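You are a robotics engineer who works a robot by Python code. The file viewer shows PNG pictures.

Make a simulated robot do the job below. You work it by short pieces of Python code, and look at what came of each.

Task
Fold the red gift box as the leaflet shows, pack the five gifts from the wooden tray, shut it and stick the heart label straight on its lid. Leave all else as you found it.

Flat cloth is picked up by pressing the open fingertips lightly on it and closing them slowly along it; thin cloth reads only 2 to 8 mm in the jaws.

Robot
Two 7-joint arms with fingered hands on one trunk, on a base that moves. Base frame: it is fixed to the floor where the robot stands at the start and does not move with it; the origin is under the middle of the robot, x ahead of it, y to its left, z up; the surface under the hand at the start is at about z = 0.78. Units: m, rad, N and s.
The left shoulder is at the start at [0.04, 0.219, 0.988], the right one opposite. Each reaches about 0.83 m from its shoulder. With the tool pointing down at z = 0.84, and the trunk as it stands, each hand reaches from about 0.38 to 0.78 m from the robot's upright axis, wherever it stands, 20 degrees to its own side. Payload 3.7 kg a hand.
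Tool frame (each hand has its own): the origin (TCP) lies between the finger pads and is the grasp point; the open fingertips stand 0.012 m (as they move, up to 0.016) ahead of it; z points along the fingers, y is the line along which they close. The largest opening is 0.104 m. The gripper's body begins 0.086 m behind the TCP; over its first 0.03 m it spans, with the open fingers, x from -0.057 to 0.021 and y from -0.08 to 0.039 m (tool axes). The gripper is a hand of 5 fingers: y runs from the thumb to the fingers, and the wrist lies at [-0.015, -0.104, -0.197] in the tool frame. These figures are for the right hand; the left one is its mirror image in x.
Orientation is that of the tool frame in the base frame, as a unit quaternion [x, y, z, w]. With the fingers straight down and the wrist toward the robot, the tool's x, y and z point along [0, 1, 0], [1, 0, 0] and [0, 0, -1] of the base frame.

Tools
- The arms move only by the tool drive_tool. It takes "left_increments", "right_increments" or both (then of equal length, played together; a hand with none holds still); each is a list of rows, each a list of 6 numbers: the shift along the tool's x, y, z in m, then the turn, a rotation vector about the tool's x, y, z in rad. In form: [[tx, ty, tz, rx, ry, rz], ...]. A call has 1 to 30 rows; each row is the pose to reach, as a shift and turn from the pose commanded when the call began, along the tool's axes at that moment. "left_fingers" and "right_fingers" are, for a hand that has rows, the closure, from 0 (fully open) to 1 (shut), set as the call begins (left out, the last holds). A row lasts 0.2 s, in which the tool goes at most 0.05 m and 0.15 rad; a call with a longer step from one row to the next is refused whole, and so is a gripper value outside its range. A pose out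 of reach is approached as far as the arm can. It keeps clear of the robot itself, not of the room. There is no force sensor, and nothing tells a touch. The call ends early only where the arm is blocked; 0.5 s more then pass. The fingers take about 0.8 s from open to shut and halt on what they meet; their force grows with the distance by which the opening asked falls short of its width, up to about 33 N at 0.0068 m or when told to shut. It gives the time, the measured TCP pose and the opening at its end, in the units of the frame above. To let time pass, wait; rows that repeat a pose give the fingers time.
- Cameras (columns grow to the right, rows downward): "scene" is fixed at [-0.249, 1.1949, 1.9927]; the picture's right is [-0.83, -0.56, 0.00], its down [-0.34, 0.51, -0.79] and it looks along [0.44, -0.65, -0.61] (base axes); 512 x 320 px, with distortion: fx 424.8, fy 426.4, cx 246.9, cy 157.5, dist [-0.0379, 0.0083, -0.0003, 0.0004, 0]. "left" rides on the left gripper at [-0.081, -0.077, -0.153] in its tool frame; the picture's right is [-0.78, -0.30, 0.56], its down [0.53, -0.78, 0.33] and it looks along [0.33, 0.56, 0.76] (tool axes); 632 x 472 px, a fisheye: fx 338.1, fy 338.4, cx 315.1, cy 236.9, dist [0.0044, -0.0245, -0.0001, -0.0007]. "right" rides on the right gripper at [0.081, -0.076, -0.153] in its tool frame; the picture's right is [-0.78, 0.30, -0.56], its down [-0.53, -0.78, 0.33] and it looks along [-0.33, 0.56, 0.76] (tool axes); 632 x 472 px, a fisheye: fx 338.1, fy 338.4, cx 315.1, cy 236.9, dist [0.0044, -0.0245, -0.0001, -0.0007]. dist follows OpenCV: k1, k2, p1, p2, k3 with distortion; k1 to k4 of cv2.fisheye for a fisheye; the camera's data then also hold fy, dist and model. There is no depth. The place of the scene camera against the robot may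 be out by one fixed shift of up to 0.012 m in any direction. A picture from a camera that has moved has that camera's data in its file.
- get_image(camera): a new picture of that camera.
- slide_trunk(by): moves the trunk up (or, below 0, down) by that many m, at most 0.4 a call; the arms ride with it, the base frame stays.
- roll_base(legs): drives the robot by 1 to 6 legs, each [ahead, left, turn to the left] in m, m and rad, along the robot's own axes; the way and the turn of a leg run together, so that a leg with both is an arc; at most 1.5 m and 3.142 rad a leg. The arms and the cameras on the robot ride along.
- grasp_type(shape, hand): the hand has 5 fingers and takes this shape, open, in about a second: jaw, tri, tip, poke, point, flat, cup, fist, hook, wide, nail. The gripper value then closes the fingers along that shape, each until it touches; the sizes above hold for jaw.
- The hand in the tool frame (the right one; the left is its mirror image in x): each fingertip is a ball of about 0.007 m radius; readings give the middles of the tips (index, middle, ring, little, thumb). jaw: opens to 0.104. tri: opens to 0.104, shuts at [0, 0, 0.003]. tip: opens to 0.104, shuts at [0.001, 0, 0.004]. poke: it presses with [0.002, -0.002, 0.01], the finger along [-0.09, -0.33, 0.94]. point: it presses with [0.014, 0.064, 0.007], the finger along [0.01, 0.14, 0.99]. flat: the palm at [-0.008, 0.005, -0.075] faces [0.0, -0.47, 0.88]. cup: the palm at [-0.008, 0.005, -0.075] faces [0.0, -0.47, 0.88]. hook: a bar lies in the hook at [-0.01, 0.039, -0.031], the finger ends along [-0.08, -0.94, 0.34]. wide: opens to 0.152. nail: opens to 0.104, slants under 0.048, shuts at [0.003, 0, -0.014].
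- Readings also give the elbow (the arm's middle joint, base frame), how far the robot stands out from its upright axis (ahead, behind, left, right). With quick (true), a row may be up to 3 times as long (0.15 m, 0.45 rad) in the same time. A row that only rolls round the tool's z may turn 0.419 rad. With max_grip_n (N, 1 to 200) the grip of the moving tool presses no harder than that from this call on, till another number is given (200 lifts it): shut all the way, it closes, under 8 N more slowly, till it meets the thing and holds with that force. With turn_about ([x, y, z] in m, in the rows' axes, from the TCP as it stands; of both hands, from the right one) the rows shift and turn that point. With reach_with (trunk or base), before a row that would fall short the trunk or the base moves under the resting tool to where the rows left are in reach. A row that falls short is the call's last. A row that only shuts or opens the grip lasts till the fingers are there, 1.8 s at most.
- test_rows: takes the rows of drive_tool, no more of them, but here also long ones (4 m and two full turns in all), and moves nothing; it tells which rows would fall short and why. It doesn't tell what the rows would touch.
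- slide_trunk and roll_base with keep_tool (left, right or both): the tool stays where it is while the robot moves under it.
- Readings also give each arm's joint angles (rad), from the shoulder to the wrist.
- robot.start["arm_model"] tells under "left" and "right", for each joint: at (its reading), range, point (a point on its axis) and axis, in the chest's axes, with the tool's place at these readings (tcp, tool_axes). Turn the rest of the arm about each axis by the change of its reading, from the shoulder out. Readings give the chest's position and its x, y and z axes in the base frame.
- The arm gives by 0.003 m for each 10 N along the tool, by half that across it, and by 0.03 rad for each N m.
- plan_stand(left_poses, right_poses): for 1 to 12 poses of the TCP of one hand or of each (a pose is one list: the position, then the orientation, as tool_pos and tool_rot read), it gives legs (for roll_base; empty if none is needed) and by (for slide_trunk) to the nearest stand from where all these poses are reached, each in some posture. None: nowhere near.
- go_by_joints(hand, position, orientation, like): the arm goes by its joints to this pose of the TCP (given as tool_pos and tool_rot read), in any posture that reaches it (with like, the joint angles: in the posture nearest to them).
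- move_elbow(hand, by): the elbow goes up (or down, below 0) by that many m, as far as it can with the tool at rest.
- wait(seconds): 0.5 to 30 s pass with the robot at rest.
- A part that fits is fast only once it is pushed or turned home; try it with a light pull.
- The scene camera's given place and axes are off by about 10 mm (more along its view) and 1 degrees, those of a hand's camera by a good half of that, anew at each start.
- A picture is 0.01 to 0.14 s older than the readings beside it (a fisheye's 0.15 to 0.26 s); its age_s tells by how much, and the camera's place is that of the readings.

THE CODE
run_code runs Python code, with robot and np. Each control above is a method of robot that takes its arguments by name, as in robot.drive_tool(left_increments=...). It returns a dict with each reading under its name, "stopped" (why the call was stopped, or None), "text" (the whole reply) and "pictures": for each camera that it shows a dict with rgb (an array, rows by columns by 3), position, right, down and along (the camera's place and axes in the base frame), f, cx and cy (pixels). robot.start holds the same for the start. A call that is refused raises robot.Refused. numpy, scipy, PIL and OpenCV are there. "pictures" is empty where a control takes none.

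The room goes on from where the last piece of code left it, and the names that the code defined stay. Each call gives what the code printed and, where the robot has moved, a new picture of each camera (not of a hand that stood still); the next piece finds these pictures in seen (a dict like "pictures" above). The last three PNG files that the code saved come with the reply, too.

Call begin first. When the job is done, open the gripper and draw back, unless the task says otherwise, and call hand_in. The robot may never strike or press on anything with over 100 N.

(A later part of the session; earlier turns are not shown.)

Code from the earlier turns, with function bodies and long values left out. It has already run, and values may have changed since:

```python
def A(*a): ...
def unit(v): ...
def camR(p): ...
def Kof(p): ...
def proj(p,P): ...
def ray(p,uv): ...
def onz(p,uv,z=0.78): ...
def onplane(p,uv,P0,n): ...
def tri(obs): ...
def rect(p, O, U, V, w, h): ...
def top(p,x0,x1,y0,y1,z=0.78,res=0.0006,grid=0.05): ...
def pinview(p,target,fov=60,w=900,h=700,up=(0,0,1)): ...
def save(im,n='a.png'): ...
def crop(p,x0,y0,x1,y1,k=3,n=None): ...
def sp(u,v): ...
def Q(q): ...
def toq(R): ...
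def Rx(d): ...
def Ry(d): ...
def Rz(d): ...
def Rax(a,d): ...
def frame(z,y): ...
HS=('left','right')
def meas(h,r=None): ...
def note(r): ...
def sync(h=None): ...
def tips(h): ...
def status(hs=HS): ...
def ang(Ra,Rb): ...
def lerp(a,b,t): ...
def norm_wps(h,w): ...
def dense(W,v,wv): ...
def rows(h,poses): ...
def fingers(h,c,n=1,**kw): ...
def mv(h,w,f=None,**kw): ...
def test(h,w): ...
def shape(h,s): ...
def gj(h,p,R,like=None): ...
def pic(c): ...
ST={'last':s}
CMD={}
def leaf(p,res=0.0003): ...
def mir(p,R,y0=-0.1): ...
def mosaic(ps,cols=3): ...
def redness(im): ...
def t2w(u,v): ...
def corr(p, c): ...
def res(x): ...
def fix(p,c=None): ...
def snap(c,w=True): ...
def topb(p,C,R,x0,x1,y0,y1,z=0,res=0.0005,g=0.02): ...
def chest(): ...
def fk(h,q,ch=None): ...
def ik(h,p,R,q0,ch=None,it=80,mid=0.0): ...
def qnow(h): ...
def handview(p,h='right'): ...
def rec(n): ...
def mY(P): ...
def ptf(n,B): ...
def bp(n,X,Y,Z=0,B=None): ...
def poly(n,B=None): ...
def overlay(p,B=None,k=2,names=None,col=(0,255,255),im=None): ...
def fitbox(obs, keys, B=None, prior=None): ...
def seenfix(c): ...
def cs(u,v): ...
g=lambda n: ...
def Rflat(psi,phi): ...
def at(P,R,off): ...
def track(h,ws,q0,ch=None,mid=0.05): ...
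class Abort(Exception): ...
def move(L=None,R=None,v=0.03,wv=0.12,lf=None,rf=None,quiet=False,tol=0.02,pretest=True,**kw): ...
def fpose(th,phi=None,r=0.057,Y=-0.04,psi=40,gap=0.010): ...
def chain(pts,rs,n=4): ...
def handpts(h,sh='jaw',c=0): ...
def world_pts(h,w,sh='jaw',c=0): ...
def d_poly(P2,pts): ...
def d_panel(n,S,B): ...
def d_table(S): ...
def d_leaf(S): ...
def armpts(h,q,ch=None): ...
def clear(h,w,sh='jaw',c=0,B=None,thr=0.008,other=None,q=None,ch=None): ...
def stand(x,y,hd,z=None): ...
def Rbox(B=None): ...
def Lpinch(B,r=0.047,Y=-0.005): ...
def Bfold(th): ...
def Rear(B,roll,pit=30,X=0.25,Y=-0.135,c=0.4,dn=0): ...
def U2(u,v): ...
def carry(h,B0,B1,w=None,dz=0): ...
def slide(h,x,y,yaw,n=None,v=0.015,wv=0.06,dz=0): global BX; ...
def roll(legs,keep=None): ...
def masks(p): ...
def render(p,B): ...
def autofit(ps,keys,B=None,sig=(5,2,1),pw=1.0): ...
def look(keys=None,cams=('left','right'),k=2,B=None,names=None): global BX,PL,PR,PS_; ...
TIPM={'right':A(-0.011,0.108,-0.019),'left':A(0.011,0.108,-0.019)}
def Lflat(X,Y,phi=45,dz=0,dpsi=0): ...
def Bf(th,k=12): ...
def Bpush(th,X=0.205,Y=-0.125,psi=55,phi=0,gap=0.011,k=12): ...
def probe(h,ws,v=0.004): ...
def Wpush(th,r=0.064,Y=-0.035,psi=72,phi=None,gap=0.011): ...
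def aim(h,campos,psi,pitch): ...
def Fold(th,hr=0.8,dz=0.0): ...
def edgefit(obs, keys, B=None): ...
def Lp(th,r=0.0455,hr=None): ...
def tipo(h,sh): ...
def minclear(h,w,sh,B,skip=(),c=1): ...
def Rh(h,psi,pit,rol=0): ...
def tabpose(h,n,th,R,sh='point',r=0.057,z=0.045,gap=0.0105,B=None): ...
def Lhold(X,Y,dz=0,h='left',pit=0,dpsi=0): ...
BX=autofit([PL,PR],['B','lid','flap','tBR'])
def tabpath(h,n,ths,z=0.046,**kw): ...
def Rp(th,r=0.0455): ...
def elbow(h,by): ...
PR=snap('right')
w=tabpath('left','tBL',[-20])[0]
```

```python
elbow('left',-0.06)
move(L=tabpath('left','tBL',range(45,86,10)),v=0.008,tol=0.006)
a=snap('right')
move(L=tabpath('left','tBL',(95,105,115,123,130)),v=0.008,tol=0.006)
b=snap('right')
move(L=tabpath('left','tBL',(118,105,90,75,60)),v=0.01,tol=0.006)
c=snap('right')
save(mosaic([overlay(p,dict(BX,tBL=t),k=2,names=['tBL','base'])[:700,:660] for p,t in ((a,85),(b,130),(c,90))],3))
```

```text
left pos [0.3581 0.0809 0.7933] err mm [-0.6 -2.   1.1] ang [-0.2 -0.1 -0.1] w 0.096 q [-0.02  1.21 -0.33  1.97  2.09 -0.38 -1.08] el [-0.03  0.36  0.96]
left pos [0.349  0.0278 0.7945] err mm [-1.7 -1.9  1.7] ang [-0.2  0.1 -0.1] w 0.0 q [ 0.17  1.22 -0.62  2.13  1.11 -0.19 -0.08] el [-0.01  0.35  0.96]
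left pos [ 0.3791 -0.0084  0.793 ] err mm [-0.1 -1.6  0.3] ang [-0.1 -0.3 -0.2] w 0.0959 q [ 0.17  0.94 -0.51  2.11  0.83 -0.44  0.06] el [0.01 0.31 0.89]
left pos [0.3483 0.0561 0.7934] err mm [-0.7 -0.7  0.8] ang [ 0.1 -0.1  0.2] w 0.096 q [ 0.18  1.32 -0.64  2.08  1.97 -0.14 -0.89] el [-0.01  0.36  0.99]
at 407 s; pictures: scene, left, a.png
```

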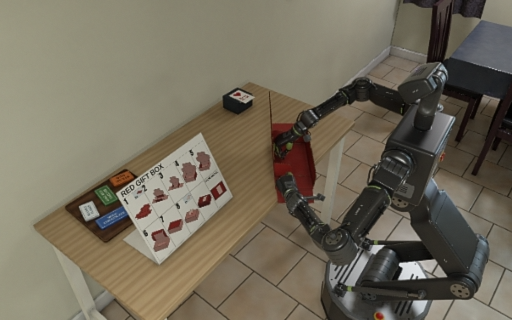

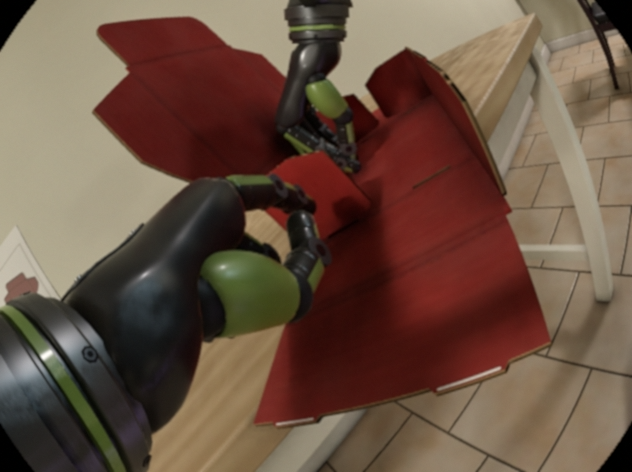

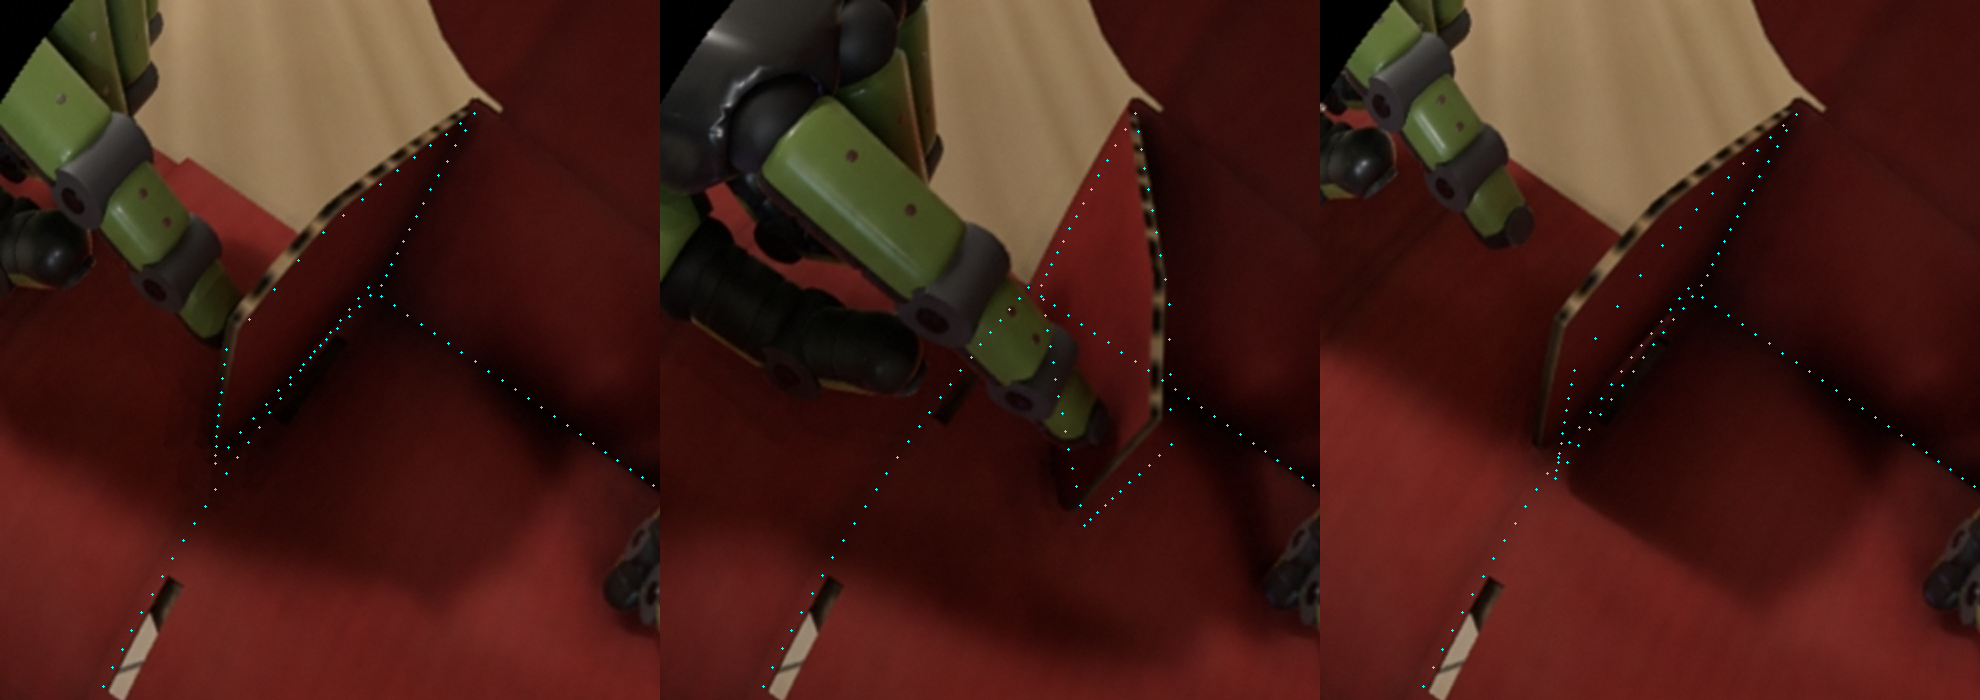

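```python
move(L=tabpath('left','tBL',(80,95,110,120,129,135)),v=0.01,tol=0.006,quiet=True)
note(robot.wait(seconds=0.5))
move(L=tabpath('left','tBL',(120,105,90,75,60)),v=0.01,tol=0.006,quiet=True)
c=snap('right'); save(overlay(c,dict(BX,tBL=90),k=2,names=['tBL','base'])[:700,:660],'c.png')
BX.update(tBL=91)
p,R=CMD['left']; move(L=[(p+Rbox()@A(0,0.06,0.02),R),(p+Rbox()@A(0.0,0.10,0.09),R)],v=0.025,quiet=True)
move(R=[Lhold(0.036,0.005,0.006),Lhold(0.0,0.005,0.012)],v=0.01,quiet=True)
roll([[-0.12,-0.03,0]],keep='right')
look(['B','lid'])
q=qnow('left')
for t in (-20,0,45,90,130):
    w=tabpath('left','tFL',[t],z=0.046)[0]; q,e=ik('left',*w,q,mid=0.02); print(t,q.round(2),round(e,4),clear('left',w,'point',B=dict(BX,tFL=max(t,0)),q=q,other=world_pts('right',Lhold(-0.038,0.015),'jaw',1)))
```

```text
robot [-0.202, -0.1877, 0.001] None []
right pos [ 0.4389 -0.1367  0.807 ] err mm [ 1.6 -1.7  1.2] ang [-0.1 -0.1  0.2] w 0.0 q [ 1.49  0.09 -1.67  0.96  1.36 -0.82  0.35] el [ 0.16 -0.42  1.04]
fit B=86.6(0.4) lid=-3.3(0.6)
-20 [ 1.18  1.12 -1.98  2.44 -0.48 -1.11  1.76] 0.0 
0 [ 1.09  1.19 -1.84  2.41 -0.46 -0.99  1.72] 0.0 i-tFL:1
45 [ 1.1   1.25 -1.7   2.24 -0.37 -0.66  1.68] 0.0 i-tFL:1
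90 [ 1.11  1.15 -1.62  2.06 -0.23 -0.46  1.57] 0.0 i-tFL:1
130 [ 1.13  1.04 -1.59  1.97 -0.12 -0.39  1.45] 0.0 i-tFL:1
at 422 s; pictures: scene, right, left, c.png, a.png, b.png
```

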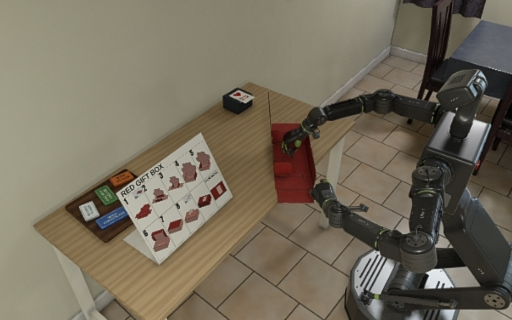

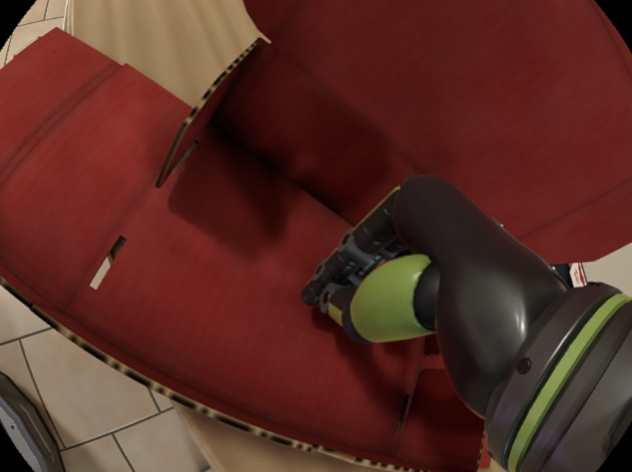

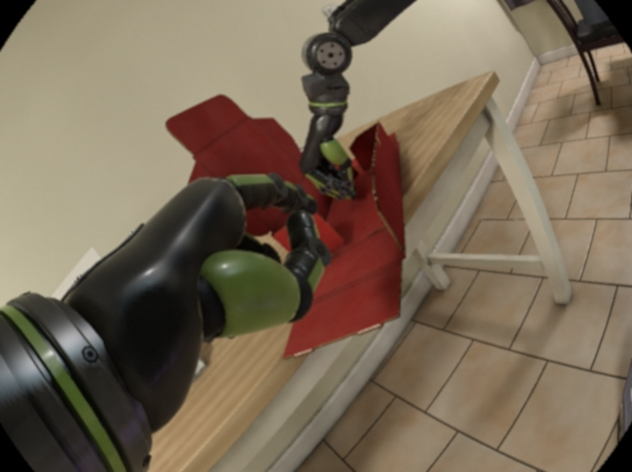

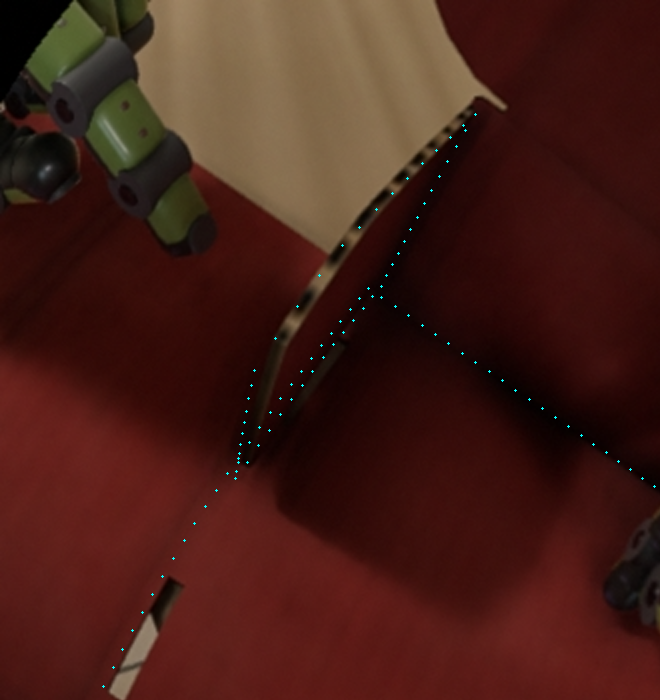

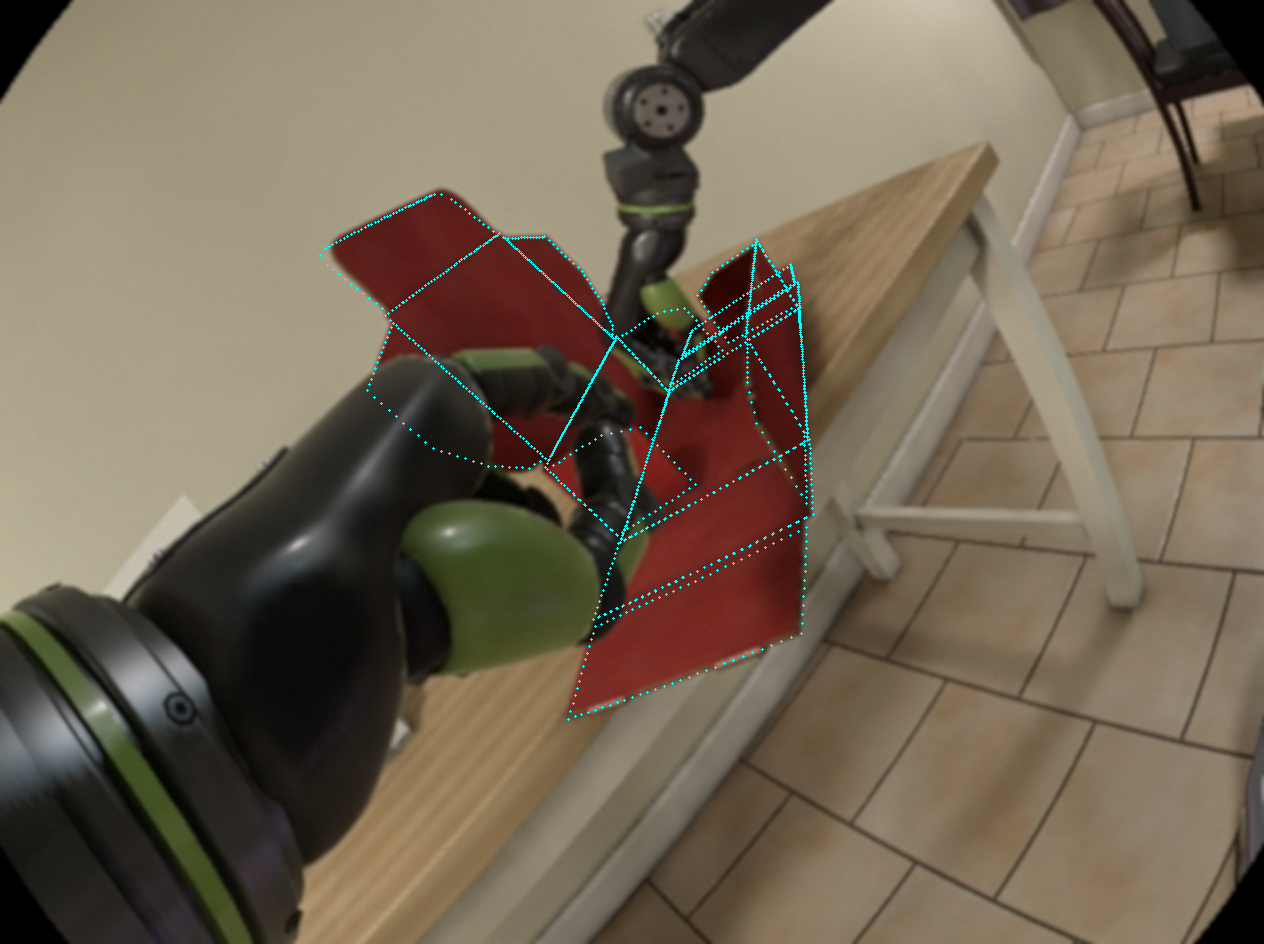

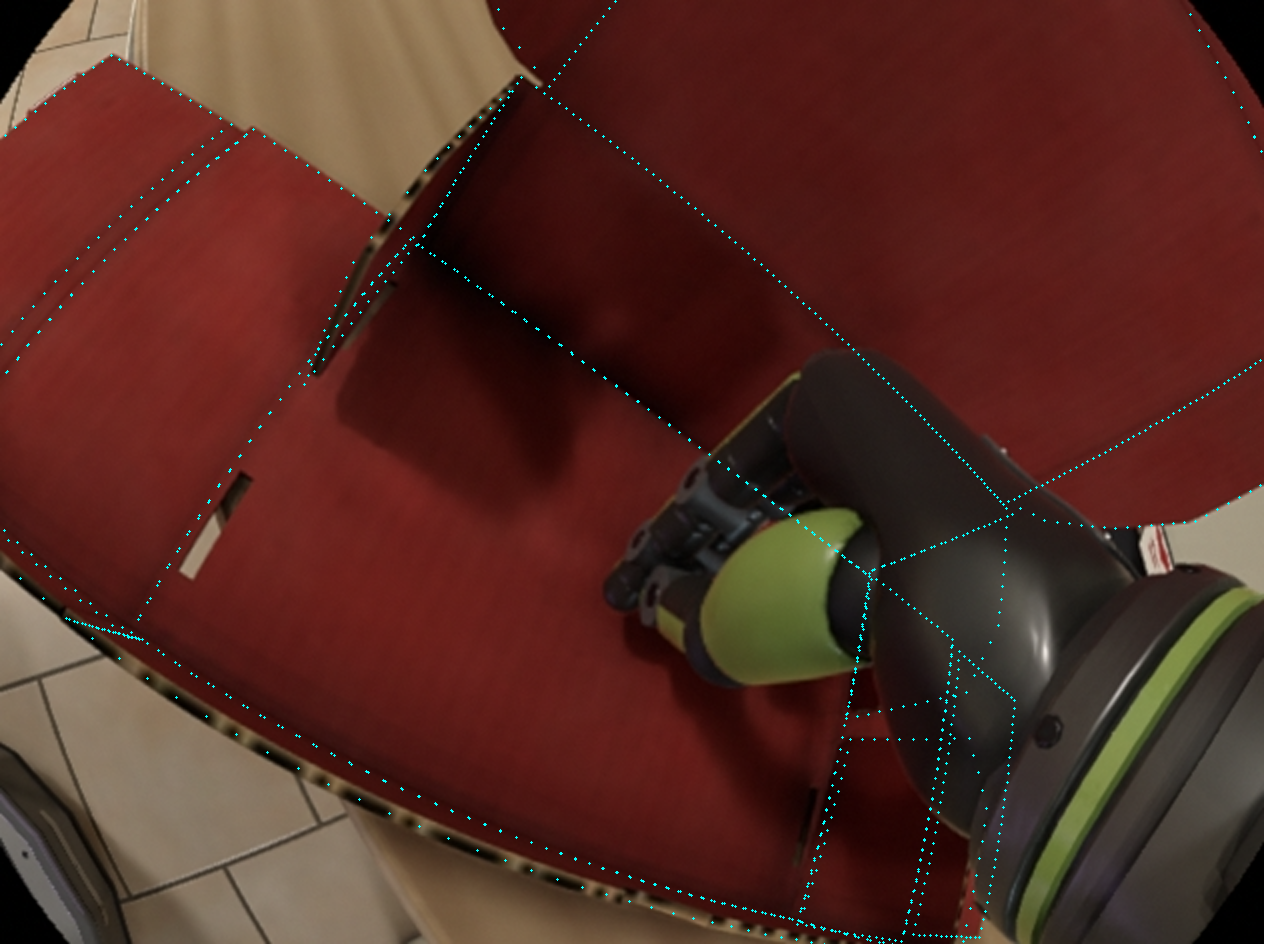

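```python
BX.update(tBL=92)
move(R=[Lhold(-0.039,0.015,0.005),Lhold(-0.039,0.015,-0.006)],v=0.008)
BX['F']=88
w=tabpath('left','tFL',[-18])[0]; print(clear('left',w,'point',thr=0.02))
move(L=[(w[0]+A(0,0.05,0.06),w[1]),(w[0]+A(0,0.025,0.0),w[1]),w],v=0.025)
move(L=tabpath('left','tFL',range(-5,36,10)),v=0.008,tol=0.006)
look(B=dict(BX,tFL=33),cams=('right',))
```

```text
right pos [ 0.3992 -0.1496  0.7935] err mm [-0.4 -0.5  5.7] ang [ 0.1 -0.5  0.2] w 0.0 q [ 1.49  0.22 -1.71  1.23  1.2  -0.82  0.57] el [ 0.15 -0.46  1.04]
i-tFL:19
Traceback (most recent call last):
  File "code75", line 5, in <module>
    move(L=[(w[0]+A(0,0.05,0.06),w[1]),(w[0]+A(0,0.025,0.0),w[1]),w],v=0.025)
    ~~~~^^^^^^^^^^^^^^^^^^^^^^^^^^^^^^^^^^^^^^^^^^^^^^^^^^^^^^^^^^^^^^^^^^^^^
Abort: TEST (rows from 0 of 9): left hand would fall short: row 5 (row 5: joint 4 at its end (1 is at the shoulder); short by 0.01 m and 0.052 rad; another posture of the arm reaches the last pose; with reach_with the robot looks for a place from which the rows are in reach)
left fingertips at the last pose, as now bent (base frame): [[0.25, -0.058, 0.825], [0.172, -0.009, 0.835], [0.171, 0.007, 0.838], [0.173, 0.019, 0.842], [0.21, -0.05, 0.83]]
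at 424 s; pictures: scene, right
```

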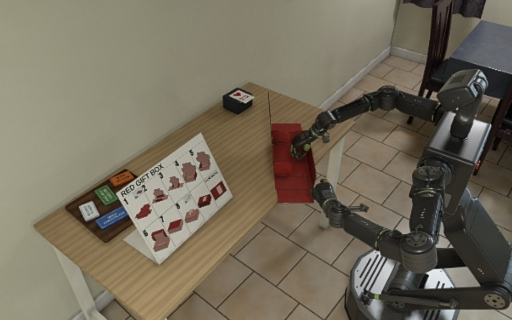

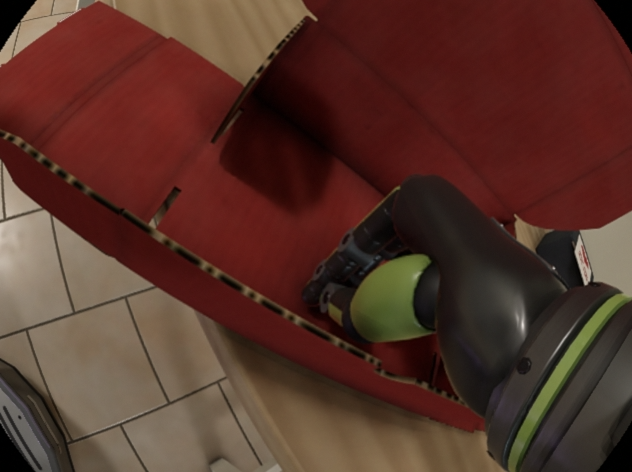

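```python
def trunk(by,keep=None):
    a=dict(by=by)
    if keep: a['keep_tool']=keep
    r=note(robot.slide_trunk(**a)); print('chest',r['chest position'],r['stopped'])
    if keep: status([keep] if keep!='both' else HS)
    for h in HS:
        if keep not in (h,'both'): sync(h)
trunk(0.06,'both')
move(L=[(w[0]+A(0,0.05,0.06),w[1]),(w[0]+A(0,0.025,0.0),w[1]),w],v=0.025)
move(L=tabpath('left','tFL',range(-5,36,10)),v=0.008,tol=0.006)
look(B=dict(BX,tFL=33),cams=('right',))
```

```text
chest [-0.1998, -0.1887, 1.1305] None
left pos [0.1727 0.1061 0.8824] err mm [ 1.3  0.9 -0.1] ang [0. 0. 0.] w 0.0961 q [ 1.48  1.75 -2.01  2.12 -0.04  0.35  1.18] el [-0.2   0.35  1.12]
right pos [ 0.3993 -0.1494  0.7934] err mm [-0.3 -0.3  5.6] ang [-0.  -0.5  0.2] w 0.0 q [ 1.4   0.18 -1.76  1.15  1.14 -0.71  0.58] el [ 0.15 -0.45  1.07]
left pos [ 0.2048 -0.0305  0.7906] err mm [-0.2  0.4 -0.2] ang [-0.2  0.   0.3] w 0.0961 q [ 1.17  1.03 -2.14  2.28 -0.66 -1.12  1.95] el [-0.    0.29  1.05]
left pos [0.2511 0.0068 0.7927] err mm [-0.   2.2  0. ] ang [ 0.1 -0.   0.1] w 0.0001 q [ 1.26  1.13 -2.12  2.12 -0.71 -0.8   2.06] el [-0.02  0.31  1.07]
at 432 s; pictures: scene, left, a.png
```

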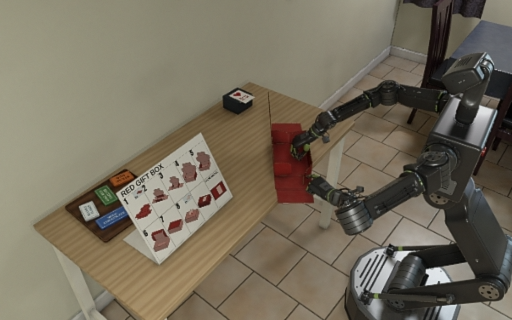

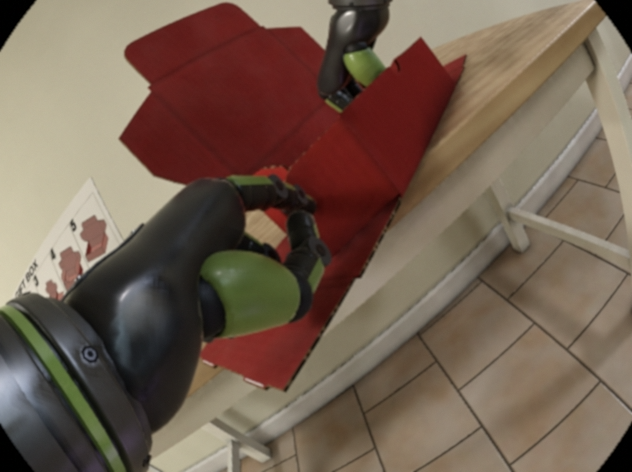

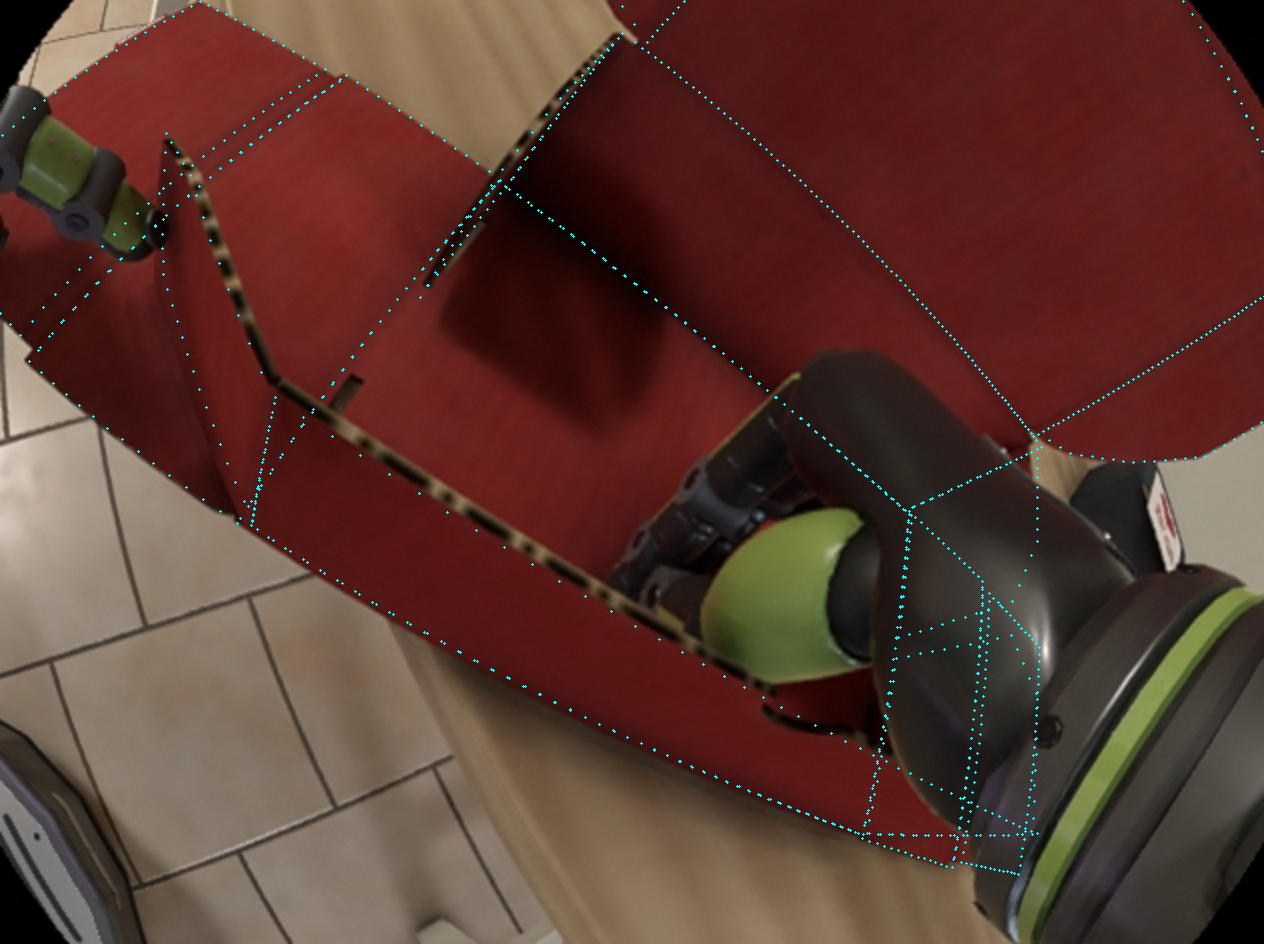

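```python
move(L=tabpath('left','tFL',range(45,86,10)),v=0.008,tol=0.006)
move(L=tabpath('left','tFL',(95,105,115,123,130,136)),v=0.008,tol=0.006)
b=snap('right')
move(L=tabpath('left','tFL',(120,105,90,75,60)),v=0.01,tol=0.006)
c=snap('right')
save(mosaic([overlay(p,dict(BX,tFL=t),k=2,names=['tFL','tBL','base'])[:700,:660] for p,t in ((b,136),(c,90))],2))
```

```text
left pos [ 0.3054 -0.0016  0.7941] err mm [0.9 2.7 0.3] ang [-0.   0.1  0.2] w 0.096 q [ 1.32  1.05 -2.07  1.93 -0.74 -0.57  2.15] el [0.01 0.3  1.08]
left pos [ 0.3301 -0.0458  0.7939] err mm [-0.2  2.   0.4] ang [-0.  -0.2  0.2] w 0.0 q [ 1.32  0.92 -2.03  1.82 -0.77 -0.48  2.19] el [0.04 0.27 1.07]
left pos [0.2789 0.0078 0.7934] err mm [-0.3  2.1 -0. ] ang [ 0.3 -0.   0.3] w 0.0 q [ 1.29  1.11 -2.08  2.03 -0.72 -0.66  2.09] el [-0.01  0.31  1.08]
at 440 s; pictures: scene, left, a.png
```

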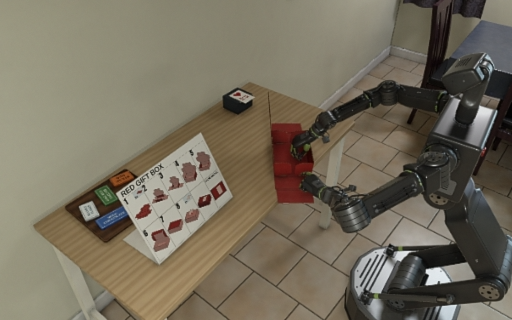

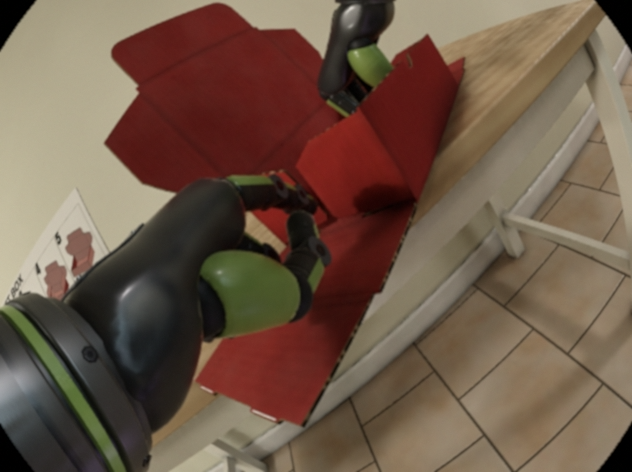

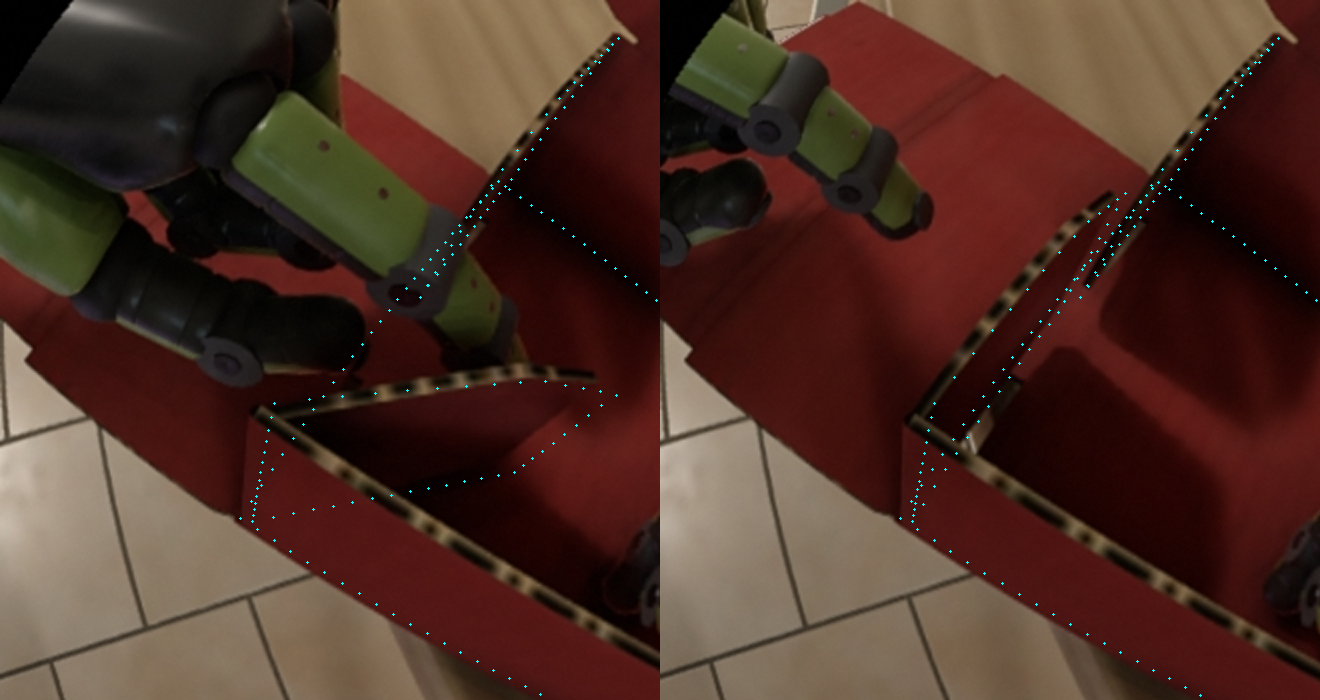

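```python
BX.update(tFL=89,F=87)
p,R=CMD['left']; move(L=[(p+Rbox()@A(0,0.07,0.03),R),(p+Rbox()@A(0,0.14,0.08),R)],v=0.025,quiet=True)
shape('left','flat')
move(R=[Lhold(-0.039,0.015,0.005),Lhold(-0.01,-0.03,0.006),Lhold(-0.01,-0.03,-0.006)],v=0.01)
def Spush(h,th,r=0.058,X=-0.035,psi=62,phi=None,gap=0.011):
    n='SL' if h=='left' else 'SR'; sg=1 if h=='left' else -1
    if phi is None: phi=max(th,0)/90*15
    return at(bp(n,X,sg*(0.121+r),-gap,dict(BX,**{n:th})),Rflat(BX['yaw']-sg*psi,phi),TIPM[h])
OR=world_pts('right',meas('right'),'jaw',1); q=qnow('left')
w1=Spush('left',0,gap=0.04); w0=(w1[0]-Rz(BX['yaw']-62)@A(0.135,0,0),w1[1]); pre=(w0[0]+A(0,0.02,0.13),w0[1])
for nm,w,th in [('pre',pre,0),('w0',w0,0),('w1',w1,0)]+[(t,Spush('left',t),t) for t in (0,20,45,70,90)]:
    q,e=ik('left',*w,q,mid=0.02); print(nm,q.round(2),round(e,4),clear('left',w,'flat',B=dict(BX,SL=th),q=q,other=OR,thr=0.01))
print(test('left',[pre,w0,w1]).split('\n')[0])
```

```text
right pos [ 0.4482 -0.1678  0.7947] err mm [-0.9  1.7  6.9] ang [ 0.1 -0.5  0.3] w 0.0 q [ 1.36  0.11 -1.68  0.84  1.36 -0.69  0.22] el [ 0.15 -0.42  1.06]
pre [ 1.16  1.72 -2.18  2.31 -1.36 -0.44  2.38] 0.0 
w0 [ 0.83  1.25 -2.17  1.93 -1.4  -0.85  2.47] 0.0 
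w1 [ 0.83  1.03 -1.87  1.78 -1.06 -0.61  2.26] 0.0 
0 [ 0.78  1.1  -1.74  1.88 -0.95 -0.55  2.1 ] 0.0 i-SL:0 i-TL:-2 i-IL:-4 m-SL:-4 m-TL:-7 m-IL:-10 r-SL:3 r-TL:1 r-IL:-10 l-IL:-8 palm-IL:-8
20 [ 0.8   1.16 -1.67  1.99 -0.67 -0.5   1.84] 0.0 i-SL:5 i-TL:5 i-IL:5 m-SL:1 m-TL:1 m-IL:1 r-SL:9 r-TL:9 r-IL:9 palm-IL:9
45 [ 0.92  1.19 -1.68  2.09 -0.27 -0.52  1.52] 0.0 i-SL:4 m-SL:2 m-TL:7
70 [ 1.05  1.16 -1.69  2.14  0.08 -0.6   1.27] 0.0 i-SL:2 m-SL:2
90 [ 1.1   1.1  -1.65  2.14  0.3  -0.69  1.13] 0.0 i-tFL:4 i-SL:1 m-tFL:4 m-SL:2
every row is in reach
at 446 s; pictures: scene, right, left
```

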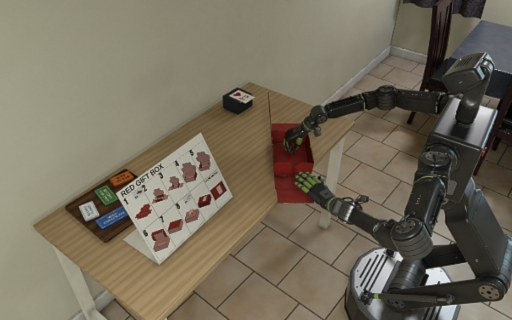

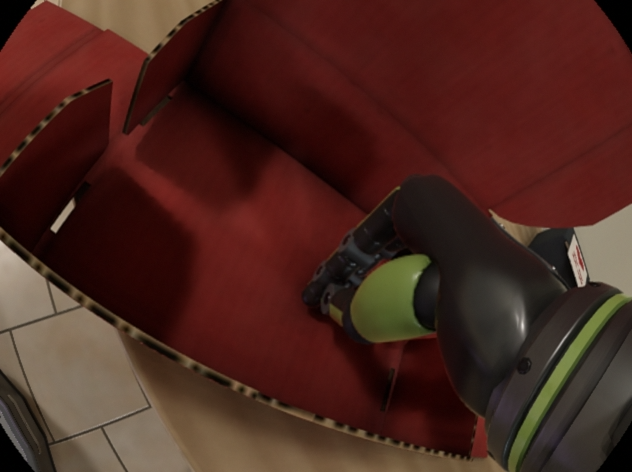

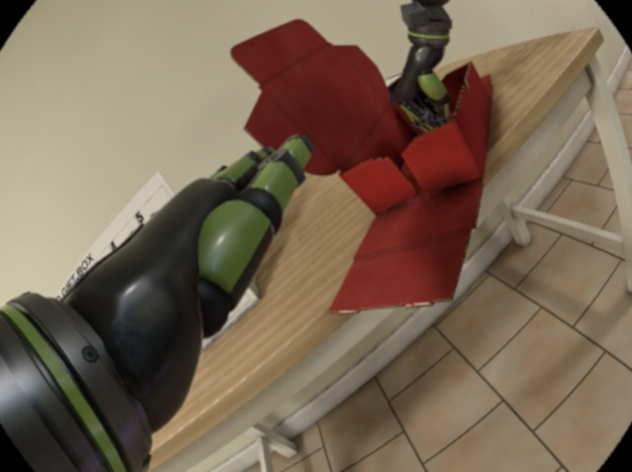

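```python
move(L=[pre,w0],v=0.03); move(L=[w1],v=0.025)
move(L=[Spush('left',t) for t in (0,10,20,30,40,50)],v=0.01,tol=0.006)
look(B=dict(BX,SL=50))
```

```text
left pos [0.1066 0.0822 0.6704] err mm [-0.6  3.  -1.1] ang [-0.1 -0.3  0.1] w 0.0 q [ 0.82  1.27 -2.17  1.94 -1.43 -0.84  2.48] el [-0.09  0.33  1.05]
left pos [0.2282 0.0197 0.6722] err mm [0.9 2.1 0.7] ang [-0.  -0.1  0.1] w 0.0 q [ 0.95  1.02 -2.03  1.79 -1.08 -0.67  2.33] el [-0.02  0.29  1.02]
left pos [0.2261 0.0145 0.7605] err mm [-0.4  3.  -1.6] ang [0.2 0.4 0.3] w 0.096 q [ 1.34  1.15 -2.16  2.11 -0.38 -0.58  1.78] el [-0.02  0.31  1.08]
at 454 s; pictures: scene, left, a.png, b.png
```

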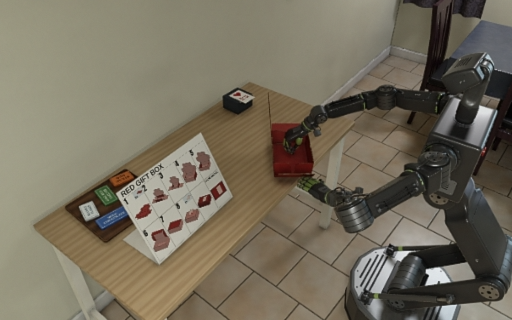

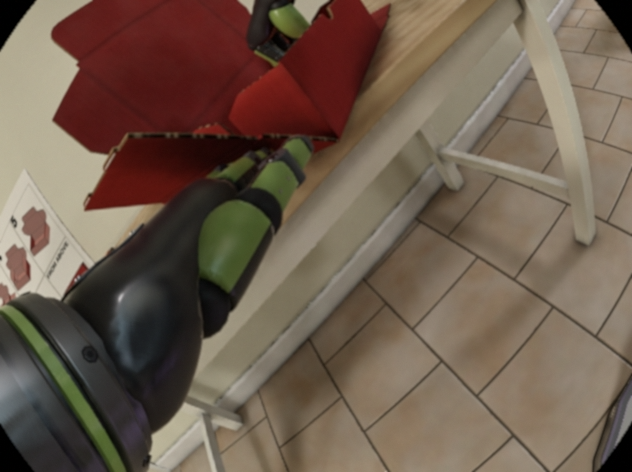

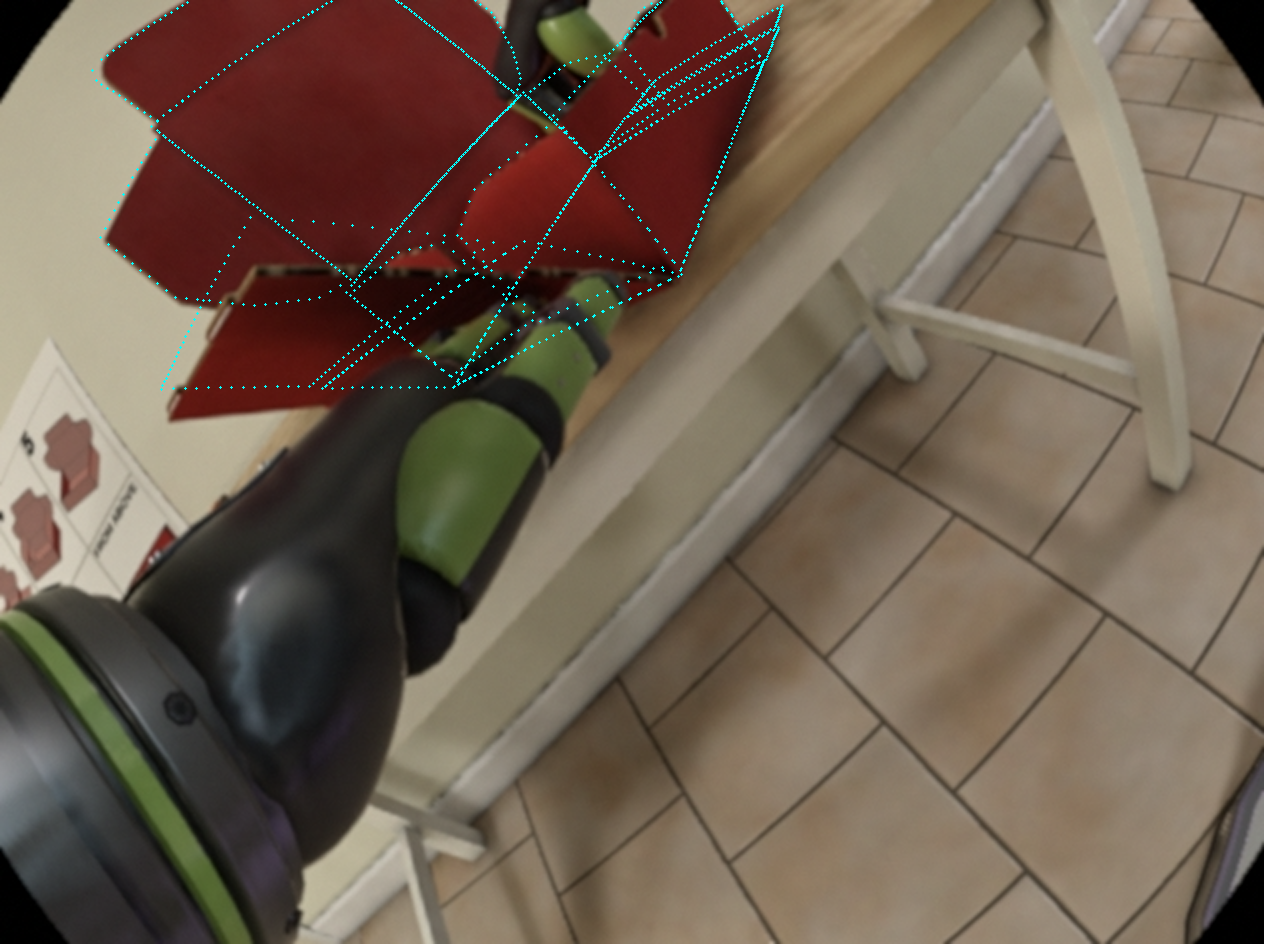

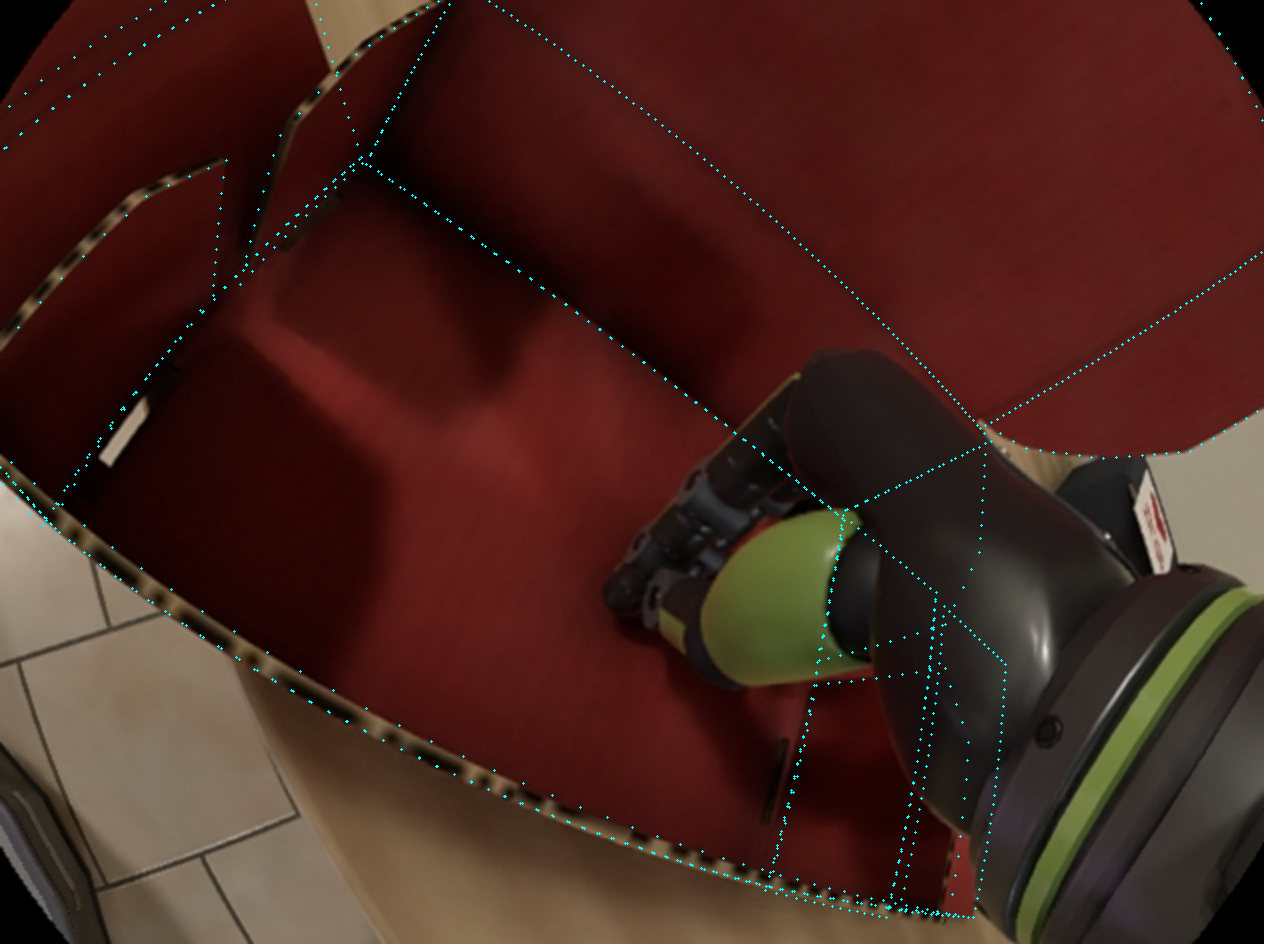

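```python
move(L=[Spush('left',t) for t in (60,70,80,87,93)],v=0.008,tol=0.008)
a,b=look(B=dict(BX,SL=89)); save(mosaic([overlay(a,k=1),overlay(b,k=1)],2),'c.png')
move(L=[Spush('left',t) for t in (80,65,50,40)],v=0.012,tol=0.008)
p,R=CMD['left']; move(L=[(p+Rbox()@A(0,0.07,0.0),R),(p+Rbox()@A(0,0.14,0.10),R)],v=0.025,quiet=True)
look(['SL'],B=dict(BX,SL=55))
```

```text
left pos [ 0.2414 -0.0133  0.7954] err mm [-1.3  3.4 -0.2] ang [ 0.  -0.1  0.3] w 0.0 q [ 1.55  1.03 -2.18  2.15  0.12 -0.64  1.5 ] el [0.01 0.3  1.12]
left pos [0.2231 0.0179 0.7515] err mm [-1.5  2.4  0.6] ang [-0.1  0.1  0.1] w 0.0001 q [ 1.16  1.18 -2.    2.08 -0.48 -0.55  1.8 ] el [-0.03  0.32  1.06]
fit SL=56.6(0.4)
at 462 s; pictures: scene, left, c.png, a.png, b.png
```

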